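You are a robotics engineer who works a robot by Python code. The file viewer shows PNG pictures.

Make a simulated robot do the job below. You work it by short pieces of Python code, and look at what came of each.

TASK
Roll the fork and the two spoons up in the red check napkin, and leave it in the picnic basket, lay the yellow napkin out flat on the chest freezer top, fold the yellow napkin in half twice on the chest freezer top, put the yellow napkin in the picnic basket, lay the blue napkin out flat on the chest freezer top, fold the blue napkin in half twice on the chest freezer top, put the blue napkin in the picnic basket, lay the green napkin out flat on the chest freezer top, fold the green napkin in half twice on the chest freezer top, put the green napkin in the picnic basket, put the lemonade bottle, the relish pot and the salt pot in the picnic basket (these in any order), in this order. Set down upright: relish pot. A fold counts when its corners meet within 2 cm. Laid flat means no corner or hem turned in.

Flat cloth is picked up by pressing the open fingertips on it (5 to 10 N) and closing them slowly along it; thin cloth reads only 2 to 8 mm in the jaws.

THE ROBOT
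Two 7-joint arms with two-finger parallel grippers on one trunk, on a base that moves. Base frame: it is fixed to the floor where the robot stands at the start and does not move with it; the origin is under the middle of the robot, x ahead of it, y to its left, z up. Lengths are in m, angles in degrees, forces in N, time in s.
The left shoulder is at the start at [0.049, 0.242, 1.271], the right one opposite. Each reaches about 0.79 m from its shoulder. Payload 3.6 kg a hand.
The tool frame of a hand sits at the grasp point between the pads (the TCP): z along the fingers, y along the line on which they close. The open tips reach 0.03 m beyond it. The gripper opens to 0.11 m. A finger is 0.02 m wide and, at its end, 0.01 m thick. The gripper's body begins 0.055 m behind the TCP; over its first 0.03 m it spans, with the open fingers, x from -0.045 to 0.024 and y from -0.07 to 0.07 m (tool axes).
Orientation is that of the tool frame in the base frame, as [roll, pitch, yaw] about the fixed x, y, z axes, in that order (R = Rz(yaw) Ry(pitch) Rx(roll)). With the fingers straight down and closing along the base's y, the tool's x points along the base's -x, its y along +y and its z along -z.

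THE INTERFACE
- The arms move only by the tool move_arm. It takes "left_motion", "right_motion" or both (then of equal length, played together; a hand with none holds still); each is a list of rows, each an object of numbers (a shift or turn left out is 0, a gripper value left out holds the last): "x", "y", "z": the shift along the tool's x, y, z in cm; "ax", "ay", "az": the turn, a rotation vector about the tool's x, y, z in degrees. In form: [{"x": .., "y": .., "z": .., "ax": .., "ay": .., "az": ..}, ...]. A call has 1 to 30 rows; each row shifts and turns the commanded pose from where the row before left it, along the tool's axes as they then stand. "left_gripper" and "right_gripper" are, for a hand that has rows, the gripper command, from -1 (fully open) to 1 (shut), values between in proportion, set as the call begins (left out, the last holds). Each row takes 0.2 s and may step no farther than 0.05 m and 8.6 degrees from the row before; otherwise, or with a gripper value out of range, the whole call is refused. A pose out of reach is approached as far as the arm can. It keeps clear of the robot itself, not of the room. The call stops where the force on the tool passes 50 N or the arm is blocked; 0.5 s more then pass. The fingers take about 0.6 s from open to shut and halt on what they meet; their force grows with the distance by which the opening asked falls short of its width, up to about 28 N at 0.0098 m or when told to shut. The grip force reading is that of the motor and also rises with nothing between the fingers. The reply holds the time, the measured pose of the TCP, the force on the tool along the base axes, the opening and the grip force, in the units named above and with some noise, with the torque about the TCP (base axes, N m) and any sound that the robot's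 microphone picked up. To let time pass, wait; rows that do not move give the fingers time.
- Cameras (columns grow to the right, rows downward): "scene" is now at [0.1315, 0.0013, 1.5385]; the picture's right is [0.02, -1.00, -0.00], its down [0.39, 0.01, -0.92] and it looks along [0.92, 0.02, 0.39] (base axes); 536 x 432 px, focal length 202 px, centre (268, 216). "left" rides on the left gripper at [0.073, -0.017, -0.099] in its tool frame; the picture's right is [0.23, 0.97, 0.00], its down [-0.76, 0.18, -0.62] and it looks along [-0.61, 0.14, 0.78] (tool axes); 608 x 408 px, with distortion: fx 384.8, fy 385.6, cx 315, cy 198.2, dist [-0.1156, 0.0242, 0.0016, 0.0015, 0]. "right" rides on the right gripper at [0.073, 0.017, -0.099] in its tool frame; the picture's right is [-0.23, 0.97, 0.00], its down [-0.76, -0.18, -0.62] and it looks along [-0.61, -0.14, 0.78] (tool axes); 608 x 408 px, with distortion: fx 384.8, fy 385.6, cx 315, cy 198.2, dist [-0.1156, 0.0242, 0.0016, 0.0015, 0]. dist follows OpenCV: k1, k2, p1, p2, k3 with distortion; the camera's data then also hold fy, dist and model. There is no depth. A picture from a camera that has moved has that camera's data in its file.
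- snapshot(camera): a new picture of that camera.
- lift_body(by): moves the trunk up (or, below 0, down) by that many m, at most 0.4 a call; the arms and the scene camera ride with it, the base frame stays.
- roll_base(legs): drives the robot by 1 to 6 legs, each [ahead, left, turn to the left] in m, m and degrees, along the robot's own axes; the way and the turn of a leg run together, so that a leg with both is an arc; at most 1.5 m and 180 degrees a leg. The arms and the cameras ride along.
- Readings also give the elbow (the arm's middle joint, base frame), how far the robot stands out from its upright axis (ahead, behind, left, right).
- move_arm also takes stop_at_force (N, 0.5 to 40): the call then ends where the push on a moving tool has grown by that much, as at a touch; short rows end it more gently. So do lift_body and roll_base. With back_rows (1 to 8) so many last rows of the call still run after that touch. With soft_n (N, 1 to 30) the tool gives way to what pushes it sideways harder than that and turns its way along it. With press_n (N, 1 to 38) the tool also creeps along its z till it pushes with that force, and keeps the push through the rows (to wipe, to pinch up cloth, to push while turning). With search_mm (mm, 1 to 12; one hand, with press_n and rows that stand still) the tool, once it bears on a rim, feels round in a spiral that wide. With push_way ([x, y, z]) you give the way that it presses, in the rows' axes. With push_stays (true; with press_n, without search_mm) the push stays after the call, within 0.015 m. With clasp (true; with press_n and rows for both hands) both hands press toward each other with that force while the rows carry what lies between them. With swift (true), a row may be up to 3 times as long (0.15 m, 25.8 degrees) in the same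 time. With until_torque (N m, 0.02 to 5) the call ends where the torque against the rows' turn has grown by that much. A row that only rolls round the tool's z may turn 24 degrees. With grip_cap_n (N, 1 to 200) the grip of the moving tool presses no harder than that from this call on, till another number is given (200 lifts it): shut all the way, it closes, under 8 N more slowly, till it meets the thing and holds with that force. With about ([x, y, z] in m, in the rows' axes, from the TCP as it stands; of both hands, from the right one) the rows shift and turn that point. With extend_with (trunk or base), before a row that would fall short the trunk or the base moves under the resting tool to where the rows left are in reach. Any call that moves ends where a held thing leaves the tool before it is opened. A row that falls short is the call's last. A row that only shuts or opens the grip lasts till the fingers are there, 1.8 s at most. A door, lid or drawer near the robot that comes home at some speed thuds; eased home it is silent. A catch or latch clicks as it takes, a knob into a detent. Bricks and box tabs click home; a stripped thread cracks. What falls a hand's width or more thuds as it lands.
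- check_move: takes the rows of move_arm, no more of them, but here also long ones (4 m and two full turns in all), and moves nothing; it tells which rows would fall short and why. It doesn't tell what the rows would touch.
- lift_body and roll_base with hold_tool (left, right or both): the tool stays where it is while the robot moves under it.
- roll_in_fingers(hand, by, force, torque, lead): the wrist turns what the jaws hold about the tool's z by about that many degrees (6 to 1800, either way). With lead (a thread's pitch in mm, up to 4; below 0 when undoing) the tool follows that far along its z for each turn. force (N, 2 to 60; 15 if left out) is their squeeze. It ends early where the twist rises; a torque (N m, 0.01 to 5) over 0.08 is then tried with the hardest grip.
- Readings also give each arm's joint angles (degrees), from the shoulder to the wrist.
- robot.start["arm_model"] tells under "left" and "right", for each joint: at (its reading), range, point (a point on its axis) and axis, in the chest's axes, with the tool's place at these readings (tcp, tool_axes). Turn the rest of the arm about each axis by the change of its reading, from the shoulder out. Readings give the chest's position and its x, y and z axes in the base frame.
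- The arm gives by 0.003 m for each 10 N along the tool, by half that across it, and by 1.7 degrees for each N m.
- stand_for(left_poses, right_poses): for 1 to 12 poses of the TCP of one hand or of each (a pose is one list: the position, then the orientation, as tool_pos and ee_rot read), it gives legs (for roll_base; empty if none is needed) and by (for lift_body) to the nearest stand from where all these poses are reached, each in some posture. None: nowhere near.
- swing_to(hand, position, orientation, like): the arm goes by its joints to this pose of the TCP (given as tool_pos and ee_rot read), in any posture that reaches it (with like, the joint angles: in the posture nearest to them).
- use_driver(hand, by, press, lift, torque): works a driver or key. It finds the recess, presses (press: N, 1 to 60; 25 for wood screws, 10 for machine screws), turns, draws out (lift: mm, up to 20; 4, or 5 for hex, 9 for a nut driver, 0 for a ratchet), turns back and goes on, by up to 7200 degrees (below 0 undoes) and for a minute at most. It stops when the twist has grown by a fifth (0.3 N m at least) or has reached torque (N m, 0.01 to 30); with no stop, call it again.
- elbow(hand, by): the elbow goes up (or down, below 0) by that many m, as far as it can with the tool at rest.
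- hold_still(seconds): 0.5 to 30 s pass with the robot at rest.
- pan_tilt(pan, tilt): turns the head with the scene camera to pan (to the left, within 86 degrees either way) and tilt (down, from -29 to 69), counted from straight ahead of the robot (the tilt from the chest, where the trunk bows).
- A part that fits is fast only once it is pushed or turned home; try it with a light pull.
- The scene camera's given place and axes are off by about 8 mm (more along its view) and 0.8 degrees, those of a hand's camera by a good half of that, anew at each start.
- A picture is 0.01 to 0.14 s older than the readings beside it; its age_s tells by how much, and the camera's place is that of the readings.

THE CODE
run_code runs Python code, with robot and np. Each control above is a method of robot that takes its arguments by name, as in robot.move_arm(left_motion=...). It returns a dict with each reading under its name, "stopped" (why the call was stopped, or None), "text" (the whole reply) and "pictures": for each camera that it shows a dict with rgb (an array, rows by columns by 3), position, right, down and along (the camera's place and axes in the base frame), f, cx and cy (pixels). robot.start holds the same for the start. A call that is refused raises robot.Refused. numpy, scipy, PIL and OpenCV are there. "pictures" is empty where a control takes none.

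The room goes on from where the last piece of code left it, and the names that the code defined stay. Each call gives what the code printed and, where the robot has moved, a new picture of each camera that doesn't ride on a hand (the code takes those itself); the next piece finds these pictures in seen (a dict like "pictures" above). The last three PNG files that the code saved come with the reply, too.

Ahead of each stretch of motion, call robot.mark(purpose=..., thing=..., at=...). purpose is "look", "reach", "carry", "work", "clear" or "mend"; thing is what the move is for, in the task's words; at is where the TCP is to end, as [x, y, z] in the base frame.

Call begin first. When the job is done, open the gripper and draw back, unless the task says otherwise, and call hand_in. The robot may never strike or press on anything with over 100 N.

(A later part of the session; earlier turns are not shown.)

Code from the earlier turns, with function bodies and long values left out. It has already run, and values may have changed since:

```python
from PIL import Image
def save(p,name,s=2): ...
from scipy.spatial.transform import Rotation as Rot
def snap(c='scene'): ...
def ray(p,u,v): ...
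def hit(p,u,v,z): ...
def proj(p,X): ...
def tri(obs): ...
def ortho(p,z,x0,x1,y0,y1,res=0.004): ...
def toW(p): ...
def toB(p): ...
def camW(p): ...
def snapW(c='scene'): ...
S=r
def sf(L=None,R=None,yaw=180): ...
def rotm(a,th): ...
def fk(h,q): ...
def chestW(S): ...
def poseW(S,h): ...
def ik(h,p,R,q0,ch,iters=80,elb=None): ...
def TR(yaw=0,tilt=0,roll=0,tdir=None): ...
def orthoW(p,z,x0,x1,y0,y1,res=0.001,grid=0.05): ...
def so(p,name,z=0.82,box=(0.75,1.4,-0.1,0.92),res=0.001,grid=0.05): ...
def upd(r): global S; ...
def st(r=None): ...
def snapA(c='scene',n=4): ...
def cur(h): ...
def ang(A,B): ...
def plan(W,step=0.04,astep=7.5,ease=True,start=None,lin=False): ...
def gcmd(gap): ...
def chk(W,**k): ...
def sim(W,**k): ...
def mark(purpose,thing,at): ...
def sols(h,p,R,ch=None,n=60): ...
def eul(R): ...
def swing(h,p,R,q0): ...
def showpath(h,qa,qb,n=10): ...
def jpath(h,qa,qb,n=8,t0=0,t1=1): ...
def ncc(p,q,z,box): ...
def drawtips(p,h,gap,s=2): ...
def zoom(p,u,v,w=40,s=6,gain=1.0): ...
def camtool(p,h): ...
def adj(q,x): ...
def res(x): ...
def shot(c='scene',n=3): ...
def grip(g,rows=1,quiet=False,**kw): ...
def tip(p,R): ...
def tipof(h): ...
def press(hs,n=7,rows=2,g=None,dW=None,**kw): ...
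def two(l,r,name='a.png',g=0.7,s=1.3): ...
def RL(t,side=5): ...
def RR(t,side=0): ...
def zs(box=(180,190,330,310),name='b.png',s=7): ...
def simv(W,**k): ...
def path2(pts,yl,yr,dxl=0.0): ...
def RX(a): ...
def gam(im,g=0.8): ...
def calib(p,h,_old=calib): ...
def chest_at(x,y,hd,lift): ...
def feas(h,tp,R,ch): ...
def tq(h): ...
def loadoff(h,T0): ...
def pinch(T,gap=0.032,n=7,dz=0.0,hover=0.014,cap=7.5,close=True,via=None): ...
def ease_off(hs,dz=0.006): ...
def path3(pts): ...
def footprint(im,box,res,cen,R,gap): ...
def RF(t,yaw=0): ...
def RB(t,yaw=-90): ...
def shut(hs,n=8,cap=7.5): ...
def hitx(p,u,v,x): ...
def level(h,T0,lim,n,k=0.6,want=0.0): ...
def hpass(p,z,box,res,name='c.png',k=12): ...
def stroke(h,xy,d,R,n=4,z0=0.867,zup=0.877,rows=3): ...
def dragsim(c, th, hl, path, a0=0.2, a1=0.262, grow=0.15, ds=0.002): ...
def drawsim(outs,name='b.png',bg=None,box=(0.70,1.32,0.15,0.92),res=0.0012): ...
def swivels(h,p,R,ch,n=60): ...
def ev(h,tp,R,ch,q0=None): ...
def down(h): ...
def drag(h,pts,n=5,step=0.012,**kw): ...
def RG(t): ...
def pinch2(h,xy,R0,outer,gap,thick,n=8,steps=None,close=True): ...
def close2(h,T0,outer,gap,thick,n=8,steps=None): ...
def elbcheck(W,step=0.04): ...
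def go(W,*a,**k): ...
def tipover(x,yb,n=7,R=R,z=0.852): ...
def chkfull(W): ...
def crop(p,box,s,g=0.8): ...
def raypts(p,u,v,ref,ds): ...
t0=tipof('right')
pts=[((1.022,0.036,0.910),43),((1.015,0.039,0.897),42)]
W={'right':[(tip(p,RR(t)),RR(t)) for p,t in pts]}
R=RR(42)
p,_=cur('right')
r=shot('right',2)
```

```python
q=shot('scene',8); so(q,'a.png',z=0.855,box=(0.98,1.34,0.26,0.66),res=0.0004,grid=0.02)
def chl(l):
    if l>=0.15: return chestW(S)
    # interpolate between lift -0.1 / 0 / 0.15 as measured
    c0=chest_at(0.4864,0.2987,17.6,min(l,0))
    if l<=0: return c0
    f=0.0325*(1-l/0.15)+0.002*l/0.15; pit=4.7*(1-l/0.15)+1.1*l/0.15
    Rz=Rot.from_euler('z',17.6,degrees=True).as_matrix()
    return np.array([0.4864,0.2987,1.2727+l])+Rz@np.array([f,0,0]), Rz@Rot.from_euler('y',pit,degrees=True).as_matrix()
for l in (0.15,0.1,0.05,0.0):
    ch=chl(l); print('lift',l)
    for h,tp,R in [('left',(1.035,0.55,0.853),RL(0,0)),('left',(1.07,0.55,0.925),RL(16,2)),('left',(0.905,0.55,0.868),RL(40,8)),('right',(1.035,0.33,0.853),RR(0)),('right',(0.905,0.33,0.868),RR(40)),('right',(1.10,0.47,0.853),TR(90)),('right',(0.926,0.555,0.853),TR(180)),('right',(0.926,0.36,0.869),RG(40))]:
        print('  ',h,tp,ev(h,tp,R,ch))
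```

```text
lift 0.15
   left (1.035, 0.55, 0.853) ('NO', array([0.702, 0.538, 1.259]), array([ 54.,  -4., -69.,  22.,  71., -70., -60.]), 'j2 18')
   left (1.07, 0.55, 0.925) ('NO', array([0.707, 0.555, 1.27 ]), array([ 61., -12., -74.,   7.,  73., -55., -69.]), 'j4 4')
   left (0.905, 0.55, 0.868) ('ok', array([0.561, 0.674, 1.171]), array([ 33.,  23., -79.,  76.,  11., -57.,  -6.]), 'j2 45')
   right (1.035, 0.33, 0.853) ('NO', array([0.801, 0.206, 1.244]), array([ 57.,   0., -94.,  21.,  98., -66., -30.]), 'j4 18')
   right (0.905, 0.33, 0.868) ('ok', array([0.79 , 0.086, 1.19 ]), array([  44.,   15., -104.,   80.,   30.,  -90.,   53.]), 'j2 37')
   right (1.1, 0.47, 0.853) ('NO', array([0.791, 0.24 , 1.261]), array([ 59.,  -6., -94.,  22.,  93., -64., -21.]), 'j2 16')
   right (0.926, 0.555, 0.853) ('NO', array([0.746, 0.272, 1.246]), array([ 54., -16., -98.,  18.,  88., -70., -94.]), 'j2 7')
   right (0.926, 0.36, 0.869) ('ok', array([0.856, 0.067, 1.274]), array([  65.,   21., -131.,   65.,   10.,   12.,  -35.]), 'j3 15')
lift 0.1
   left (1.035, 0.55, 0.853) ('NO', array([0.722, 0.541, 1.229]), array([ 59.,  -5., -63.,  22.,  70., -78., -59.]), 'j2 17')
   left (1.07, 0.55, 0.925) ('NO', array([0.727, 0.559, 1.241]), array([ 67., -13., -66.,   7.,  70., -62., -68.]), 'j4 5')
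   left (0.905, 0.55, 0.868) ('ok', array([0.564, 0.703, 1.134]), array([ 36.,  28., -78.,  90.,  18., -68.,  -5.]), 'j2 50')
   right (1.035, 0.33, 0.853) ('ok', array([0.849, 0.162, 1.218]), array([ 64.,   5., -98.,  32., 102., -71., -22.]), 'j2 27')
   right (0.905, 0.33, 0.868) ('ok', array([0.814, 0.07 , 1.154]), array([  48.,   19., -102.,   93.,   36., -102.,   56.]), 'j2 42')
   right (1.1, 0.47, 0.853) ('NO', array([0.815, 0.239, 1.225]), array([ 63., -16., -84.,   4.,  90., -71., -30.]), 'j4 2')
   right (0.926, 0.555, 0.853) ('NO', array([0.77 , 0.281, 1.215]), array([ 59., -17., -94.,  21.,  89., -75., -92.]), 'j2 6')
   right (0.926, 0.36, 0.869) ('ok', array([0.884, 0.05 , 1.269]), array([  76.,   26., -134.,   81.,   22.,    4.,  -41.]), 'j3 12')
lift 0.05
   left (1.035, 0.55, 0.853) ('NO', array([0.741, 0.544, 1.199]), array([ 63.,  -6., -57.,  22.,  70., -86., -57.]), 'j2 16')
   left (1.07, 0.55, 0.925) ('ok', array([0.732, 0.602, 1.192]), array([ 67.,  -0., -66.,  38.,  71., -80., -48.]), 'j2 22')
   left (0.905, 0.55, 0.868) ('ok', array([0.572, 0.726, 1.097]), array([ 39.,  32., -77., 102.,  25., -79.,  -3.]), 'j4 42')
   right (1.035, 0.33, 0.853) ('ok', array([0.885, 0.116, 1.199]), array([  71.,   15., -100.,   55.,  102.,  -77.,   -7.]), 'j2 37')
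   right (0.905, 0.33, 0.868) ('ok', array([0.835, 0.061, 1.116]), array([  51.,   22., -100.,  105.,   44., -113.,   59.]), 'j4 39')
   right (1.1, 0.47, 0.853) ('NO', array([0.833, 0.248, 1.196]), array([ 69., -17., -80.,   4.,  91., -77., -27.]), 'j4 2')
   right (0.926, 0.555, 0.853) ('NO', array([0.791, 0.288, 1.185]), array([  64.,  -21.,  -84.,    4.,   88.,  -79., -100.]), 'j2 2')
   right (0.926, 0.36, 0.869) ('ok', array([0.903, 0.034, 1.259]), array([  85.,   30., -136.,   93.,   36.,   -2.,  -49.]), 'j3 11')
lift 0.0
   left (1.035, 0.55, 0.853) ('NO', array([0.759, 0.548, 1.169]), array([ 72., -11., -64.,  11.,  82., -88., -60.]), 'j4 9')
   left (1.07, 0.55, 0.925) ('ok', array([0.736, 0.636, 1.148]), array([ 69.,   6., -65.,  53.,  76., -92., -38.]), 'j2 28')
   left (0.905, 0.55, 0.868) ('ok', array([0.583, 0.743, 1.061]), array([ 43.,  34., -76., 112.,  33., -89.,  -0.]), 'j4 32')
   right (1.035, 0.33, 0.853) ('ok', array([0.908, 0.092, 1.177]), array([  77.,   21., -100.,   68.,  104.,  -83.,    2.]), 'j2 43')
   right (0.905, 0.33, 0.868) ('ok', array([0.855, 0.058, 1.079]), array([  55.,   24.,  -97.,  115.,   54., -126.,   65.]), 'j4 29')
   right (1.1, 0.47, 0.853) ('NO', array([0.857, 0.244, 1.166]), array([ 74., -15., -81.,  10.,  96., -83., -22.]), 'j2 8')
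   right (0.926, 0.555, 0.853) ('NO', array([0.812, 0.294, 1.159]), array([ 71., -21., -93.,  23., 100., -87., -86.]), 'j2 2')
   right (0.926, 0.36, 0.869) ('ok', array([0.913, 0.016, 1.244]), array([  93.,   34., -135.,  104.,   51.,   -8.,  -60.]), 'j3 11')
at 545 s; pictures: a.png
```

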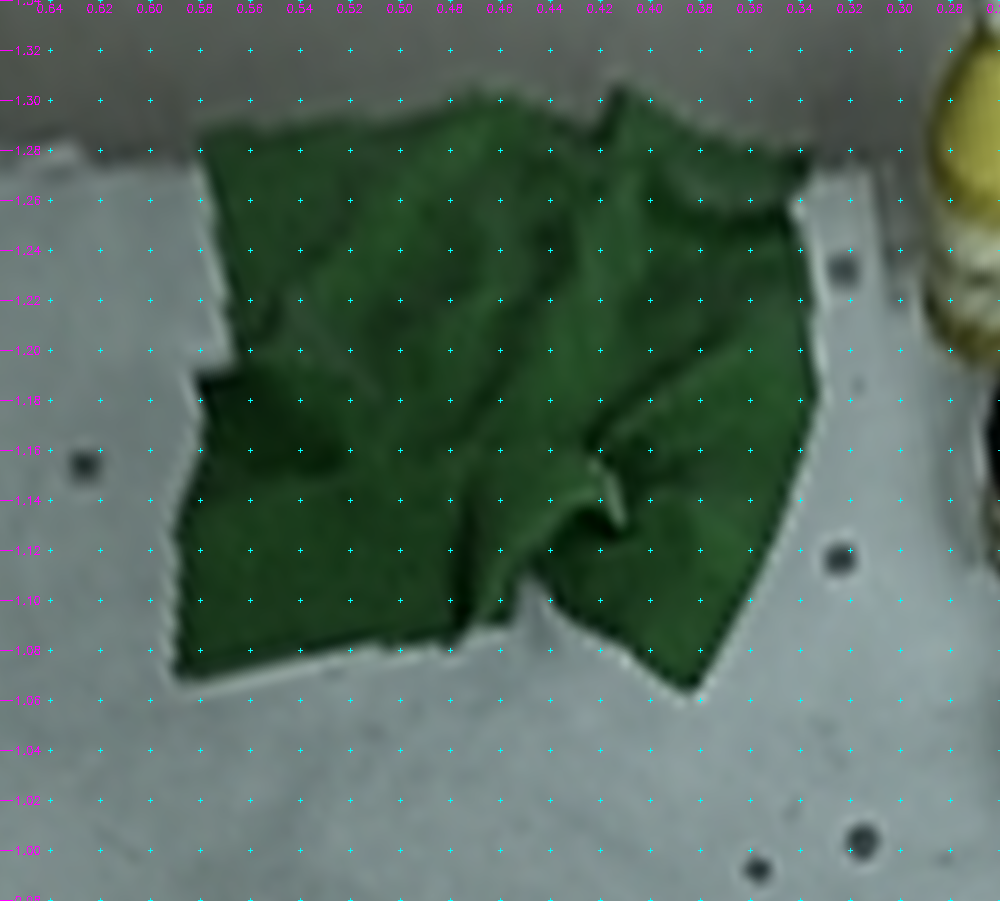

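```python
def camat(h,tp,R):
    p0,R0=cur(h); ref=r if h=='right' else l
    q_=dict(ref); T=R@R0.T; p=tip(tp,R)
    q_['position']=p+T@(np.array(ref['position'])-p0)
    for k in ('right','down','along'): q_[k]=T@np.array(ref[k])
    return q_
r=shot('right',1); l=shot('left',1)
for tp,R in [((0.96,0.06,0.98),TR(55,15,tdir=0)),((0.96,0.06,0.98),TR(40,10,tdir=0)),((0.96,0.05,0.98),TR(30,10,tdir=0)),((0.955,0.04,0.98),TR(50,10,tdir=-30))]:
    print(tp,proj(camat('right',tp,R),[[0.99,-0.015,0.88],[1.05,-0.02,0.87]]).round())
ch=chest_at(0.4864,0.2987,17.6,-0.1)
qL=np.array([92,33,-71,78,100,-120,-12.]); qR=np.array([90,40,-90,110,100,-95,0.])
for x,yl,yr,t in [(1.086,0.573,0.388,0),(1.086,0.573,0.388,10),(1.0,0.565,0.335,0),(0.9,0.56,0.326,0),(0.83,0.556,0.323,0),(0.80,0.556,0.323,0),(0.80,0.556,0.323,-10),(0.80,0.556,0.323,-20)]:
    print(x,t,ev('left',(x,yl,0.853),RL(t,0),ch,qL),ev('right',(x,yr,0.853),RR(t),ch,qR))
```

```text
(0.96, 0.06, 0.98) [[206. -40.]
 [162.  23.]]
(0.96, 0.06, 0.98) [[187.   9.]
 [165.  79.]]
(0.96, 0.05, 0.98) [[203.  36.]
 [192. 105.]]
(0.955, 0.04, 0.98) [[233.  25.]
 [192.  84.]]
1.086 0 ('NO', array([0.798, 0.564, 1.12 ]), array([  88.,  -11.,  -69.,   11.,   96., -100.,  -56.]), 'j4 9') ('ok', array([0.94 , 0.142, 1.116]), array([ 89.,  14., -91.,  61., 114., -99.,   5.]), 'j2 36')
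1.086 10 ('ok', array([0.77 , 0.655, 1.076]), array([ 80.,   7., -69.,  50.,  90., -99., -38.]), 'j2 30') ('ok', array([0.942, 0.122, 1.113]), array([ 89.,  17., -92.,  73., 101., -95.,  14.]), 'j2 40')
1.0 0 ('ok', array([0.745, 0.702, 1.066]), array([  78.,   17.,  -73.,   72.,  105., -115.,  -18.]), 'j2 39') ('ok', array([0.943, 0.055, 1.121]), array([ 90.,  29., -95.,  95., 111., -97.,  24.]), 'j4 48')
0.9 0 ('ok', array([0.695, 0.764, 1.062]), array([  75.,   31.,  -77.,  102.,  109., -116.,   -1.]), 'j4 41') ('ok', array([0.941, 0.044, 1.123]), array([ 91.,  32., -99., 116., 107., -97.,  44.]), 'j4 27')
0.83 0 ('ok', array([0.662, 0.792, 1.063]), array([  74.,   39.,  -80.,  119.,  108., -115.,    8.]), 'j4 24') ('ok', array([0.943, 0.061, 1.121]), array([  91.,   28., -102.,  128.,  104.,  -98.,   59.]), 'j4 16')
0.8 0 ('ok', array([0.648, 0.802, 1.064]), array([  73.,   42.,  -81.,  126.,  107., -115.,   12.]), 'j4 18') ('ok', array([0.944, 0.077, 1.12 ]), array([  91.,   25., -104.,  132.,  103.,  -99.,   66.]), 'j4 12')
0.8 -10 ('ok', array([0.668, 0.79 , 1.07 ]), array([  76.,   39.,  -83.,  117.,  120., -119.,   11.]), 'j4 26') ('ok', array([0.942, 0.056, 1.114]), array([  89.,   29., -101.,  126.,  111.,  -94.,   53.]), 'j4 17')
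0.8 -20 ('ok', array([0.688, 0.776, 1.075]), array([  78.,   34.,  -85.,  108.,  132., -125.,   10.]), 'j5 32') ('ok', array([0.939, 0.045, 1.107]), array([ 87.,  31., -99., 120., 120., -91.,  42.]), 'j4 23')
at 545 s; pictures: none, as the robot has not moved
```

```python
mark('reach','green napkin',(1.087,0.388,0.885))
R=TR(30,10,tdir=0)
go({'right':[(tip((0.96,0.055,0.985),R),R)]},grip={'right':0.0},step=0.03,quiet=True,hold=1)
rb=shot('right',3); Image.fromarray((255*(rb['rgb']/255.)**0.65).astype(np.uint8)).resize((1216,816),Image.LANCZOS).save('b.png')
so(rb,'a.png',z=0.882,box=(0.95,1.15,-0.06,0.14),res=0.00025,grid=0.02); st()
```

```text
t 547.1 stopped None | base [0.4864 0.2987] 17.6 chest [0.4886 0.2987 1.4212] pitch 1.1 out [0.67, 0.32, 0.42, 0.59]
  left [1.0126 0.7363 1.2779] z [ 0.24  0.29 -0.93] y [0.93 0.21 0.31] F [ 0.2  0.3 -0.5] gap 0.0 g 22.0 elb [0.69 0.72 1.39] q [  82   23  -62   58   88 -116  -26]
  right [0.955  0.0543 1.0147] z [ 0.18  0.01 -0.98] y [-0.49  0.87 -0.08] F [-0.1  0.5 -0.4] gap 0.0 g 21.9 elb [ 0.78 -0.15  1.35] q [  65   68 -101  106   76  -66   57]
at 547 s; pictures: scene, b.png, a.png
```

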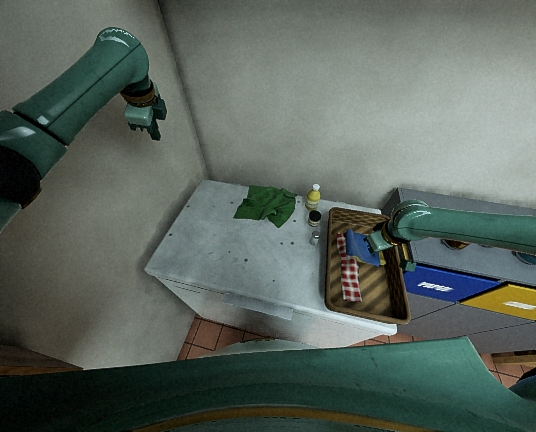

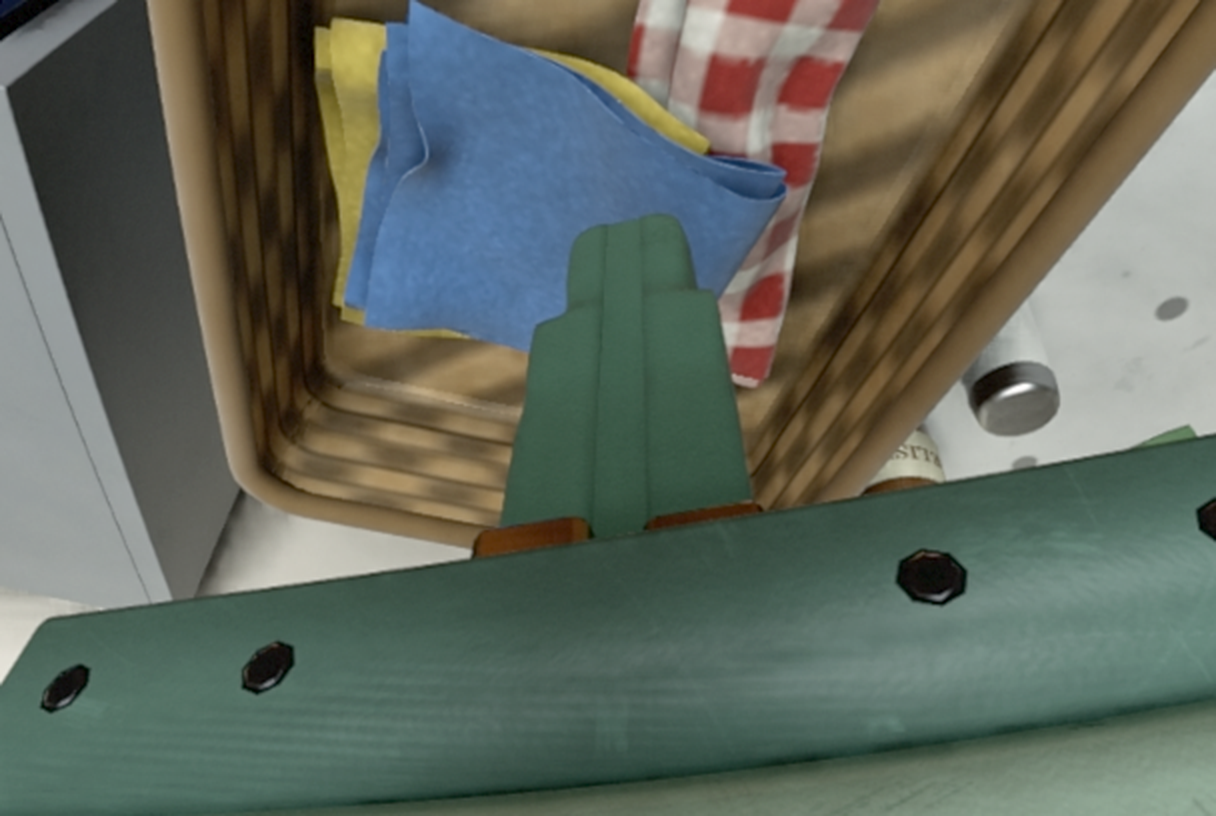

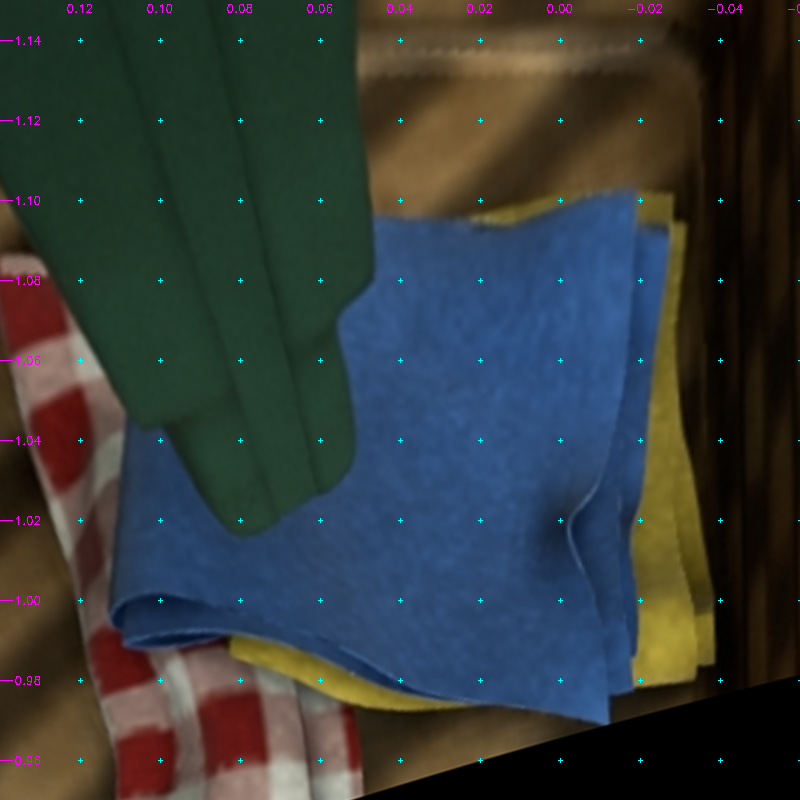

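```python
rb=shot('right',10)
crop(rb,(140,0,280,110),9,0.7).save('a.png')
q=zs((345,235,400,280),'b.png',16)
print(rb['position'])
```

```text
[0.872  0.0325 1.0976]
at 547 s; pictures: a.png, b.png
```

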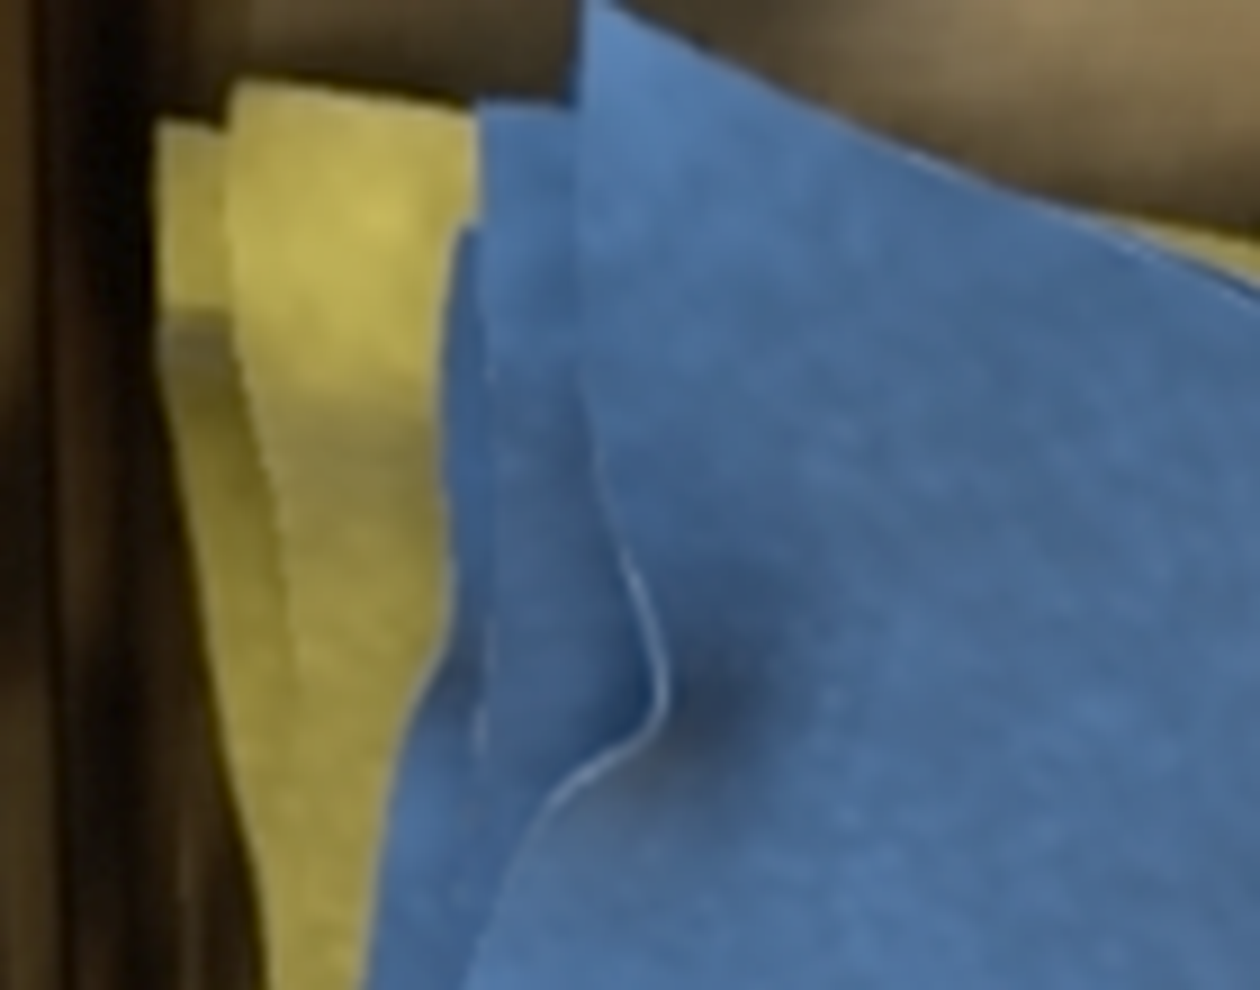

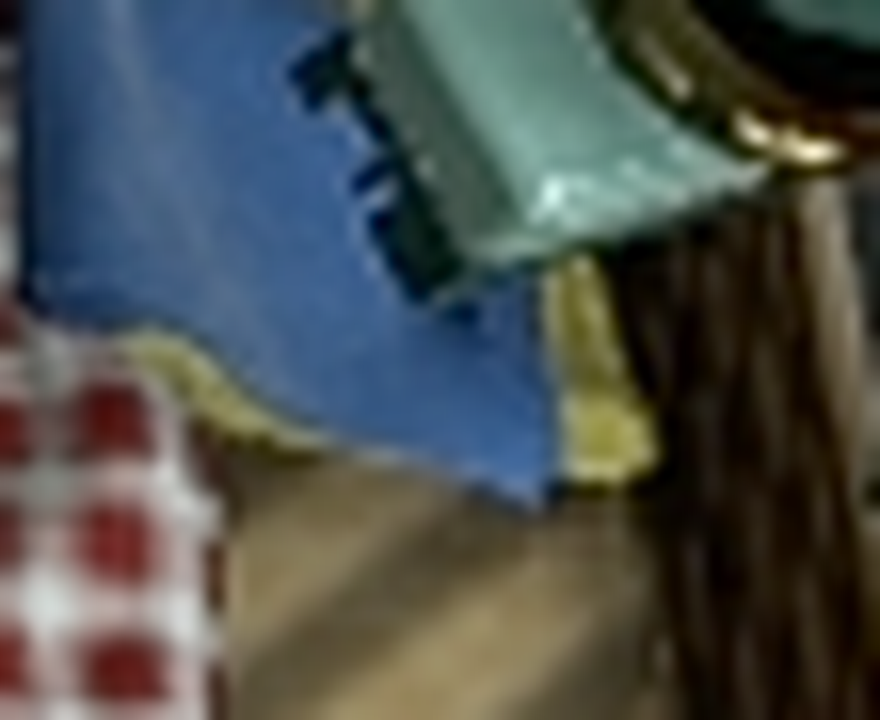

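```python
r=rb
for tp,R in [((0.98,0.11,0.99),TR(25,8,tdir=-130)),((0.98,0.11,0.99),TR(30,12,tdir=-110)),((0.99,0.13,0.99),TR(30,18,tdir=-110)),((0.97,0.12,0.98),TR(30,15,tdir=-100))]:
    c=camat('right',tp,R); print(tp,proj(c,[[0.969,-0.012,0.885],[0.986,-0.019,0.885]]).round(),c['position'].round(3),ev('right',tp,R,chestW(S)))
```

```text
(0.98, 0.11, 0.99) [[138.   7.]
 [128.  33.]] [0.923 0.108 1.123] ('ok', array([ 0.845, -0.072,  1.341]), array([  72.,   50., -101.,   87.,  103.,  -85.,   58.]), 'j3 45')
(0.98, 0.11, 0.99) [[162. -10.]
 [149.  14.]] [0.923 0.114 1.123] ('ok', array([ 0.851, -0.059,  1.34 ]), array([  72.,   47., -103.,   87.,  102.,  -90.,   59.]), 'j3 44')
(0.99, 0.13, 0.99) [[162. -25.]
 [149.  -1.]] [0.937 0.147 1.124] ('ok', array([ 0.867, -0.016,  1.334]), array([  73.,   39., -104.,   79.,  107.,  -97.,   62.]), 'j3 43')
(0.97, 0.12, 0.98) [[153.  -1.]
 [141.  23.]] [0.909 0.132 1.111] ('ok', array([ 0.855, -0.045,  1.332]), array([  71.,   44., -104.,   88.,   99.,  -92.,   66.]), 'j3 43')
at 547 s; pictures: none, as the robot has not moved
```

```python
R=TR(22,7,tdir=-120)
go({'right':[(tip((0.965,0.115,0.985),R),R)]},step=0.03,quiet=True,hold=1)
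rc=shot('right',8); print(proj(rc,[[0.969,-0.012,0.885],[0.986,-0.019,0.885]]).round())
crop(rc,(80,0,220,110),9,0.7).save('a.png'); crop(rc,(0,0,608,408),2,0.7).save('b.png')
```

```text
[[128.  35.]
 [120.  61.]]
at 548 s; pictures: scene, a.png, b.png
```

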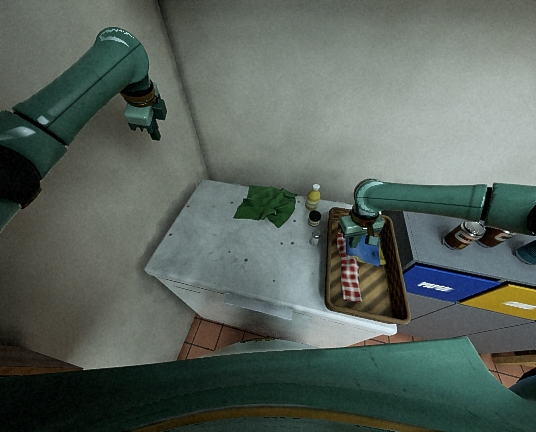

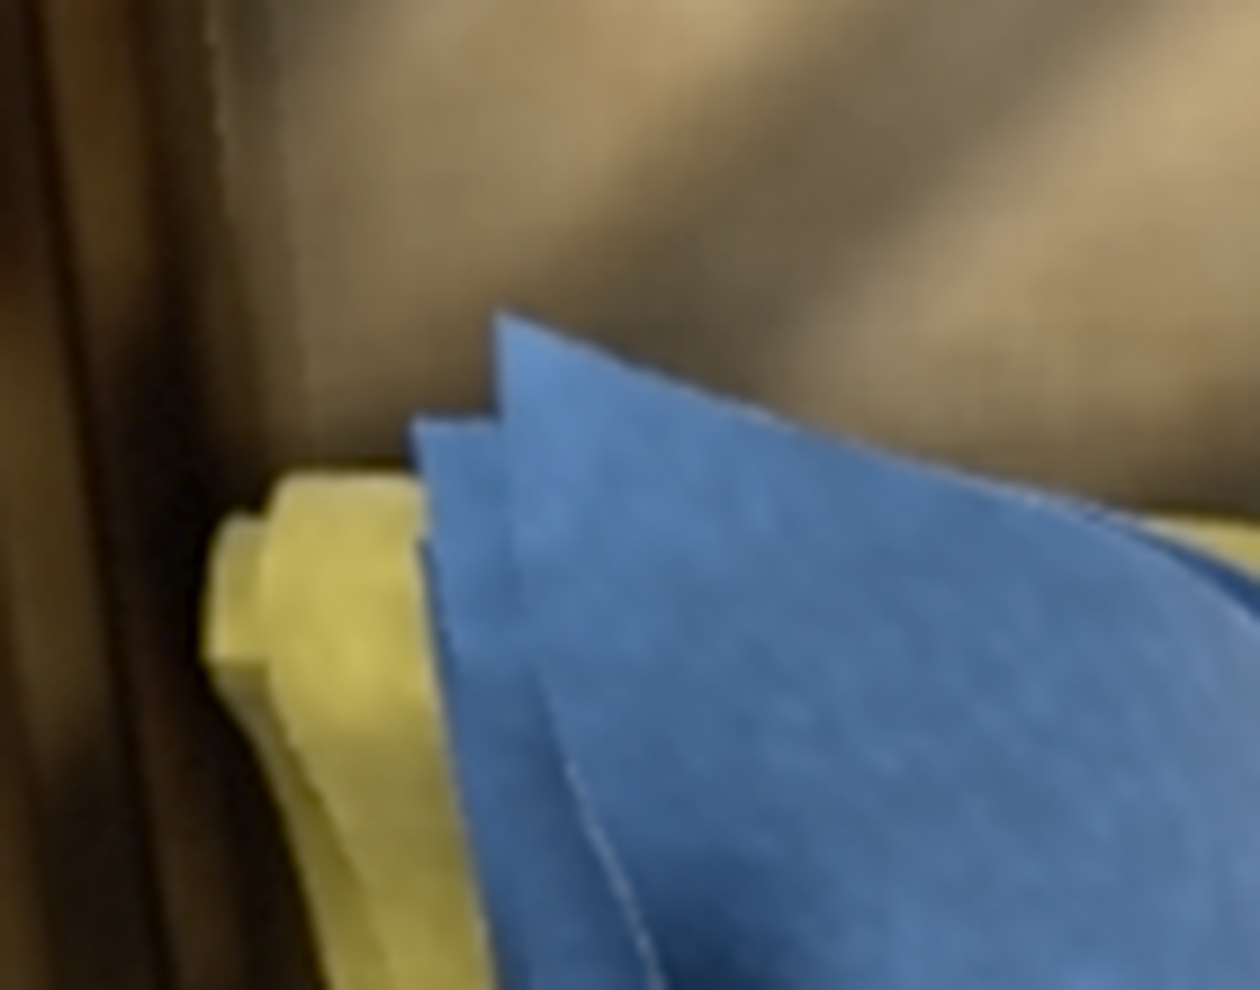

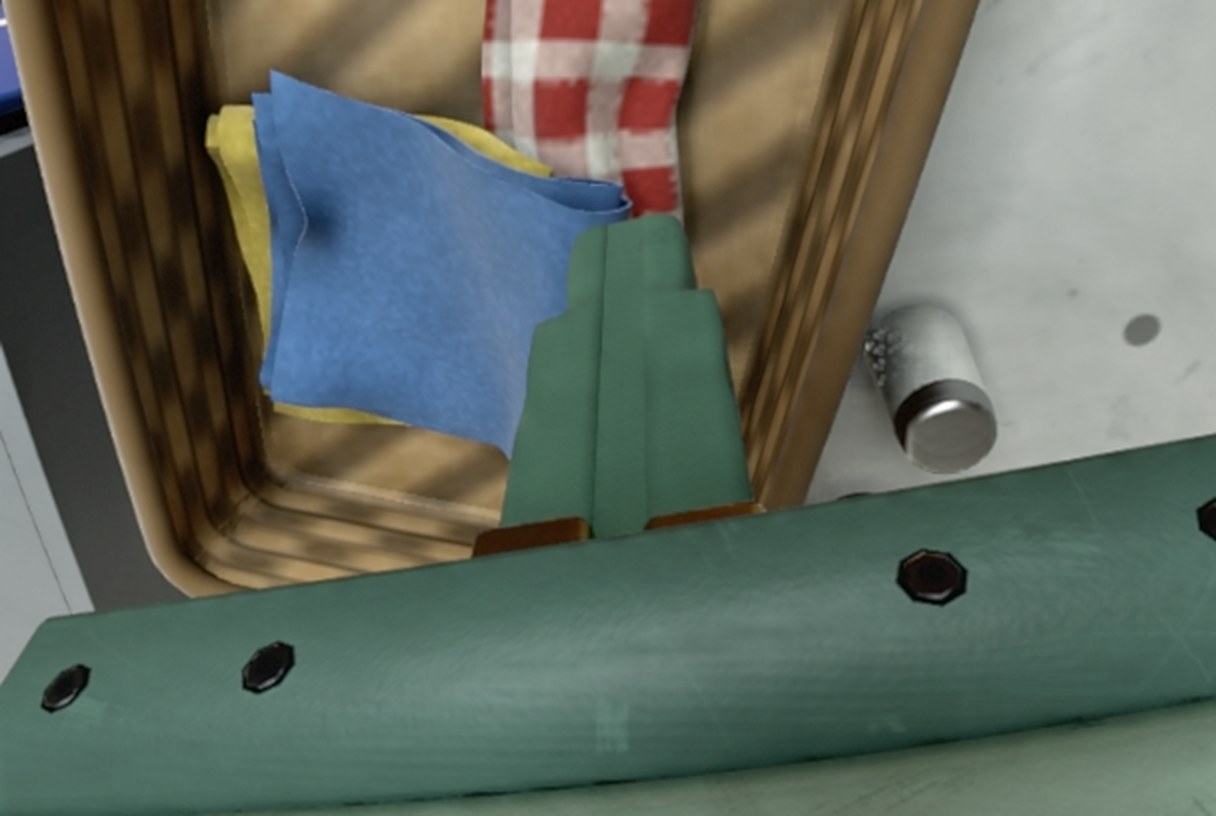

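```python
f1=lambda u,v:(rb,140+u/9-.5,v/9-.5); f2=lambda u,v:(rc,80+u/9-.5,v/9-.5)
D=tri([f1(588,-12),f2(498,308)]); C=tri([f1(477,100),f2(412,418)]); B=tri([f1(457,228),f2(419,540)])
print(D,C,B,np.linalg.norm(D[0]-B[0]),np.linalg.norm(D[0]-C[0]))
print('yellow loop',tri([f1(236,82),f2(278,478)]))
```

```text
(array([ 0.9706, -0.0133,  0.8752]), [0.0006, 0.0006]) (array([ 0.9786, -0.019 ,  0.8779]), [0.0006, 0.0006]) (array([ 0.988 , -0.0198,  0.8772]), [0.0008, 0.0008]) 0.018619173718563545 0.010248040806625624
yellow loop (array([ 0.9895, -0.0395,  0.8627]), [0.0003, 0.0003])
at 548 s; pictures: none, as the robot has not moved
```

```python
R=TR(40,4,tdir=0)
W={'right':[(tip((1.0,0.22,0.99),TR(32)),TR(32)),(tip((1.03,0.34,0.96),R),R)]}
print(chkfull(W)); simv(W)
go(W,step=0.03,quiet=True)
upd(robot.lift_body(by=-0.25,hold_tool='right')); st()
r=shot('right',4); l=shot('left',4); two(l,r,'b.png',0.65)
so(r,'a.png',z=0.853,box=(1.0,1.32,0.28,0.64),res=0.0004,grid=0.02)
q=shot('scene',6); so(q,'c.png',z=0.853,box=(1.0,1.32,0.28,0.64),res=0.0004,grid=0.02)
```

```text
every row is in reach
right err 0.0001 q [ 68.  12. -98.  53.  97. -77.  45.] elb [0.86 0.12 1.3 ] maxY 0.123 minZ 1.297 margin j2 35
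t 554.9 stopped None | base [0.4864 0.2987] 17.6 chest [0.5378 0.3143 1.1711] pitch 9.3 out [0.68, 0.32, 0.46, 0.43]
  left [1.013  0.7372 1.0281] z [ 0.24  0.28 -0.93] y [0.93 0.22 0.3 ] F [ 0.3  0.2 -1. ] gap 0.0 g 22.2 elb [0.71 0.76 1.11] q [  85   31  -58   78   97 -129  -11]
  right [1.0286 0.3402 0.9914] z [ 0.07 -0.   -1.  ] y [-0.64  0.77 -0.05] F [-0.2  0.3 -0.5] gap 0.0 g 21.4 elb [0.94 0.06 1.19] q [ 104   28  -95   92  124 -105   74]
at 555 s; pictures: scene, b.png, a.png, c.png
```

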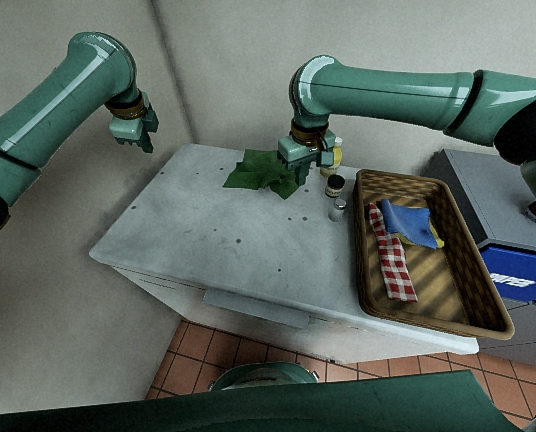

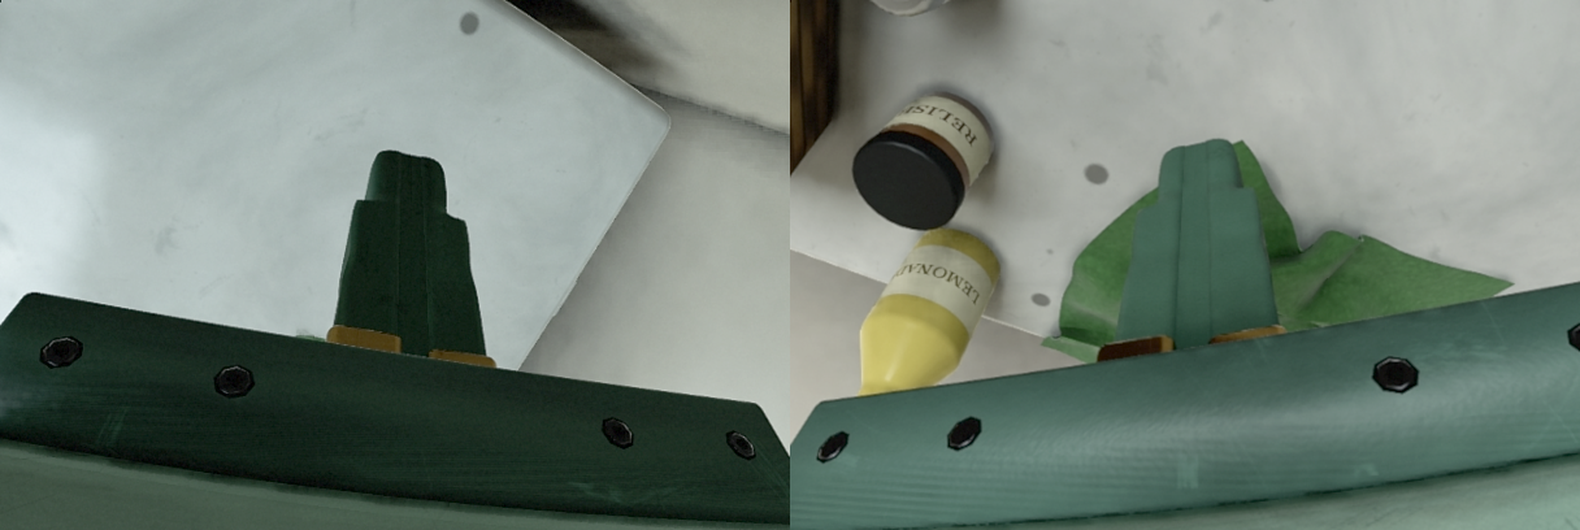

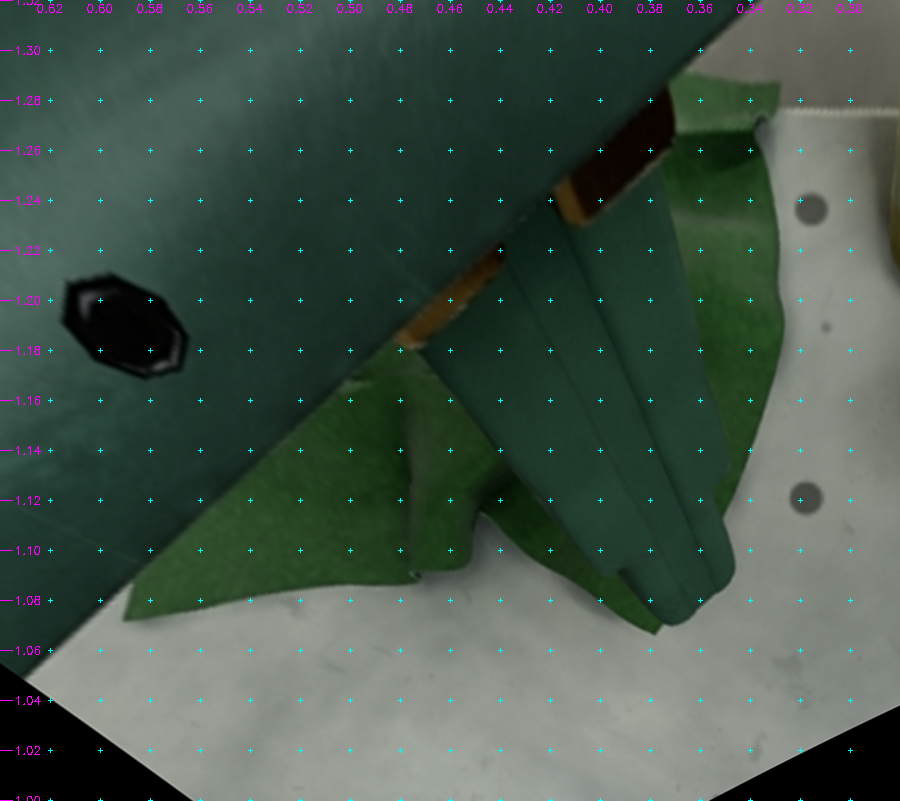

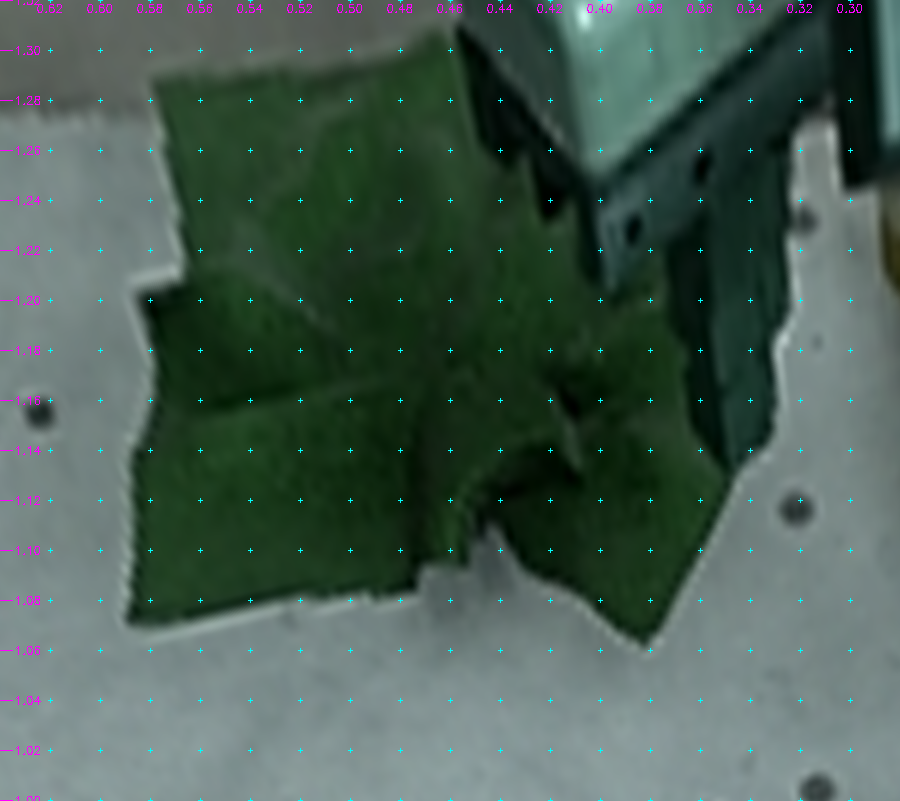

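```python
def Rz(a): return Rot.from_euler('z',a,degrees=True).as_matrix()
RLg=Rz(8)@RL(10,0); RRg=TR(60)
mark('reach','green napkin',(1.089,0.384,0.885))
W={'left':[(tip((1.06,0.63,0.945),RLg),RLg),(tip((1.085,0.573,0.885),RLg),RLg)],'right':[(tip((1.065,0.365,0.925),TR(52)),TR(52)),(tip((1.087,0.383,0.885),RRg),RRg)]}
print(chkfull(W)); simv(W)
go(W,step=0.03,quiet=True,hold=1); st()
r=shot('right',3); l=shot('left',3); two(l,r,'b.png',0.65)
bx=(1.03,1.17,0.50,0.64); a=footprint(orthoW(l,0.8555,*bx,0.00025,0.02),bx,0.00025,(1.089,0.572),RLg,0.0)
bx=(1.03,1.17,0.31,0.45); b=footprint(orthoW(r,0.852,*bx,0.00025,0.02),bx,0.00025,(1.089,0.384),RRg,0.0)
Image.fromarray((255*(np.concatenate([a,b],1)/255.)**0.7).astype(np.uint8)).save('a.png')
```

```text
every row is in reach
left err 0.0 q [  80.    5.  -59.   50.   86. -109.  -28.] elb [0.77 0.64 1.08] maxY 0.756 minZ 1.077 margin j2 28
right err 0.0 q [  92.   14.  -89.   60.  117. -104.   37.] elb [0.94 0.14 1.13] maxY 0.137 minZ 1.129 margin j2 37
t 557.2 stopped None | base [0.4864 0.2987] 17.6 chest [0.5379 0.3143 1.1711] pitch 9.3 out [0.7, 0.32, 0.32, 0.35]
  left [1.08   0.5723 0.9143] z [ 0.17  0.03 -0.98] y [0.98 0.13 0.18] F [ 0.5  0.3 -0.6] gap 0.0 g 21.6 elb [0.77 0.64 1.08] q [  80    5  -59   51   86 -108  -27]
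  right [1.0872 0.3834 0.9135] z [-0. -0. -1.] y [-0.87  0.5   0.  ] F [-0.1  0.3 -0.5] gap 0.0 g 21.6 elb [0.94 0.14 1.13] q [  92   14  -89   60  117 -104   36]
at 557 s; pictures: scene, b.png, a.png
```

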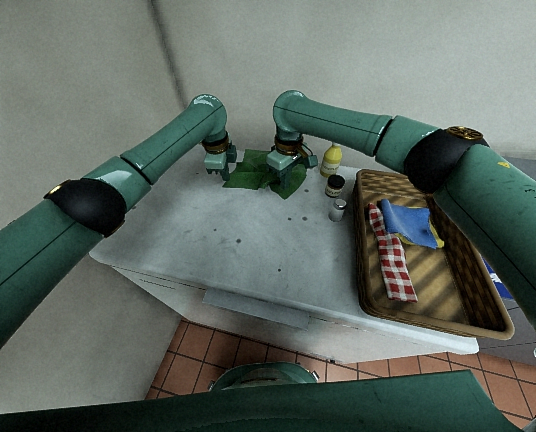

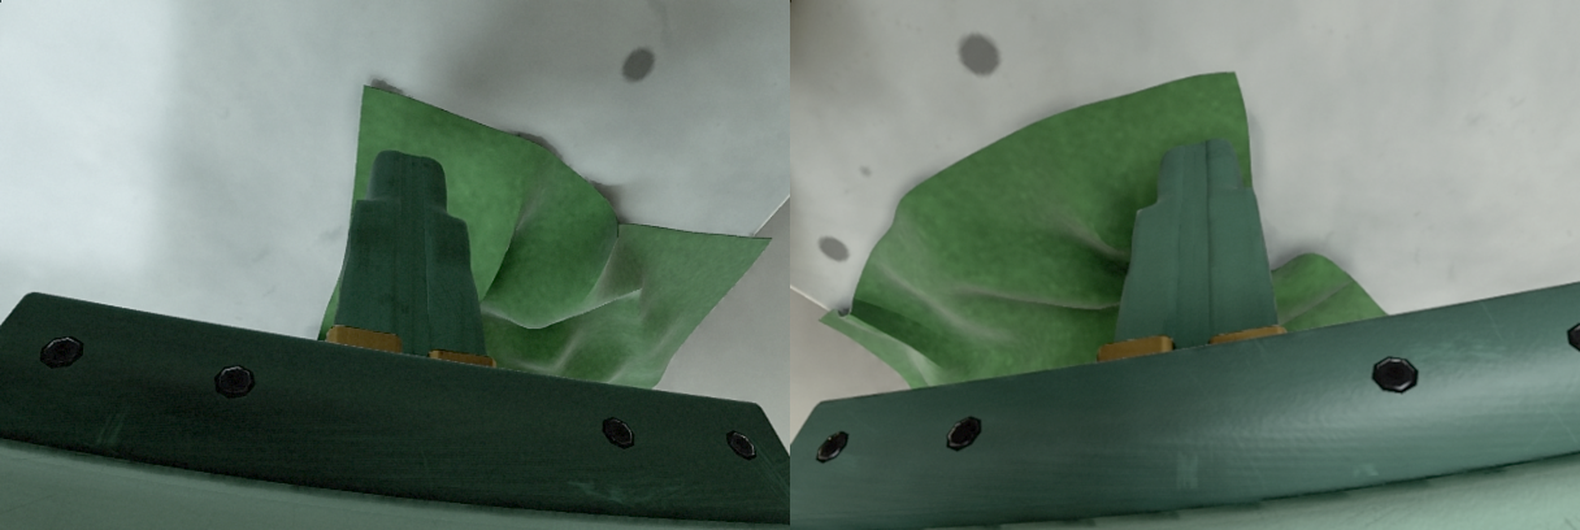

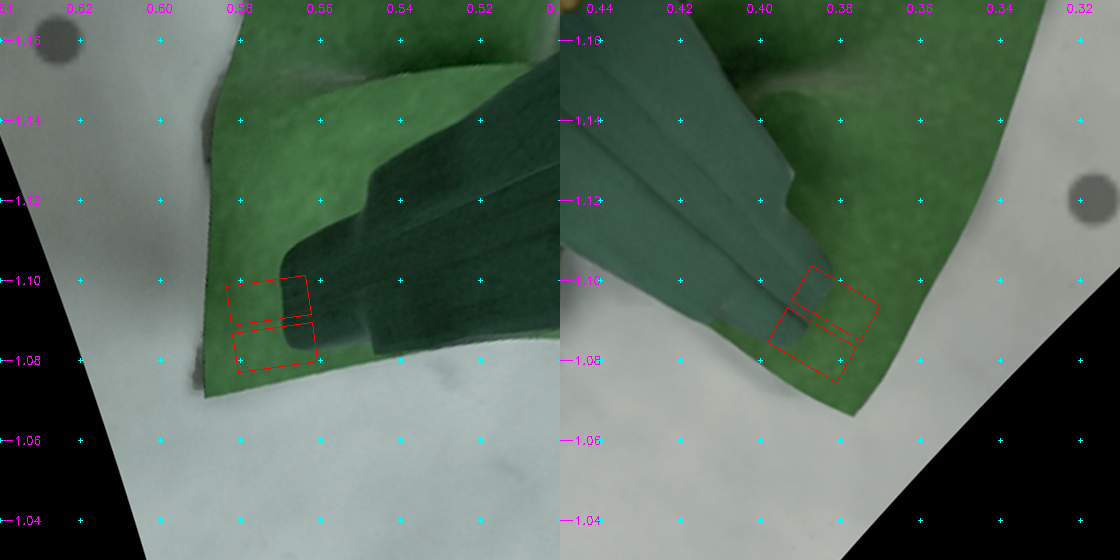

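```python
go({'left':[(tip((1.094,0.571,0.868),RLg),RLg),(tip((1.095,0.571,0.859),RLg),RLg)],'right':[(tip((1.091,0.382,0.864),RRg),RRg),(tip((1.092,0.382,0.8545),RRg),RRg)]},step=0.015,quiet=True,hold=1)
press(['left','right'],5,rows=5)
zl=tipof('left')[2]; zr=tipof('right')[2]
def dragW(pts):
    return {'left':[(tip((xl,yl,zl+dzl),Rz(al)@RL(t,0)),Rz(al)@RL(t,0)) for xl,yl,al,t,dzl,xr,yr,ar in pts],'right':[(tip((xr,yr,zr),TR(ar)),TR(ar)) for xl,yl,al,t,dzl,xr,yr,ar in pts]}
Wg=dragW([(1.04,0.567,4,7,-0.0005,1.038,0.350,76),(0.97,0.560,0,3,-0.0012,0.968,0.330,90),(0.815,0.553,0,0,-0.0018,0.813,0.322,90)])
print(chkfull(Wg)); simv(Wg)
```

```text
press [('left', array([1.0954, 0.5709, 0.8581]), array([-0.3,  0.7,  5.2]), 0.0, 22.0), ('right', array([1.0918, 0.3819, 0.8513]), array([-1.2, -0.5,  4.8]), 0.0, 22.3)] None 559.4
every row is in reach
left err 0.0 q [  65.   38.  -69.  121.  112. -128.   14.] elb [0.64 0.78 1.03] maxY 0.780 minZ 1.025 margin j4 23
right err 0.0 q [  88.   28. -100.  129.  104. -102.   62.] elb [0.93 0.06 1.11] maxY 0.128 minZ 1.106 margin j4 15
at 559 s; pictures: scene
```

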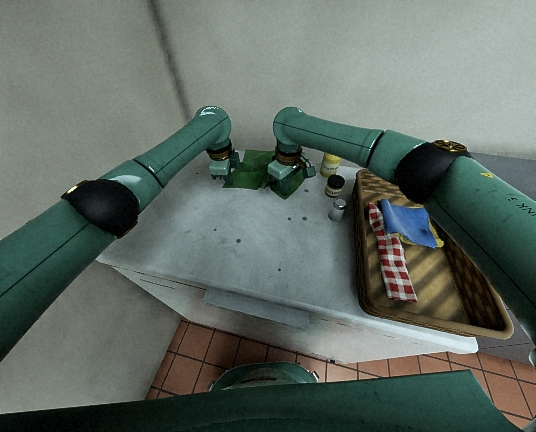

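```python
mark('work','green napkin',(0.813,0.322,0.881))
rows,_=plan(Wg,step=0.0125); print(len(rows['left']))
upd(robot.move_arm(left_motion=rows['left'],right_motion=rows['right'],press_n=5)); st()
q=shot('scene',6); so(q,'a.png',z=0.853,box=(0.74,1.14,0.24,0.64),res=0.0005,grid=0.02)
r=shot('right',3); l=shot('left',3); two(l,r,'b.png',0.65)
```

```text
25
t 564.9 stopped None | base [0.4864 0.2987] 17.6 chest [0.5373 0.3143 1.1712] pitch 9.3 out [0.46, 0.32, 0.48, 0.42]
  left [0.8162 0.5528 0.8824] z [ 0.01 -0.   -1.  ] y [ 1.   -0.    0.01] F [1.8 1.1 5.9] gap 0.0 g 21.9 elb [0.64 0.78 1.04] q [  67   39  -72  121  109 -123   12]
  right [0.8135 0.3223 0.8817] z [ 0.    0.01 -1.  ] y [-1.  0. -0.] F [0.9 0.8 6.3] gap 0.0 g 22.1 elb [0.93 0.06 1.11] q [  88   28 -100  129  104 -102   62]
at 565 s; pictures: scene, a.png, b.png
```

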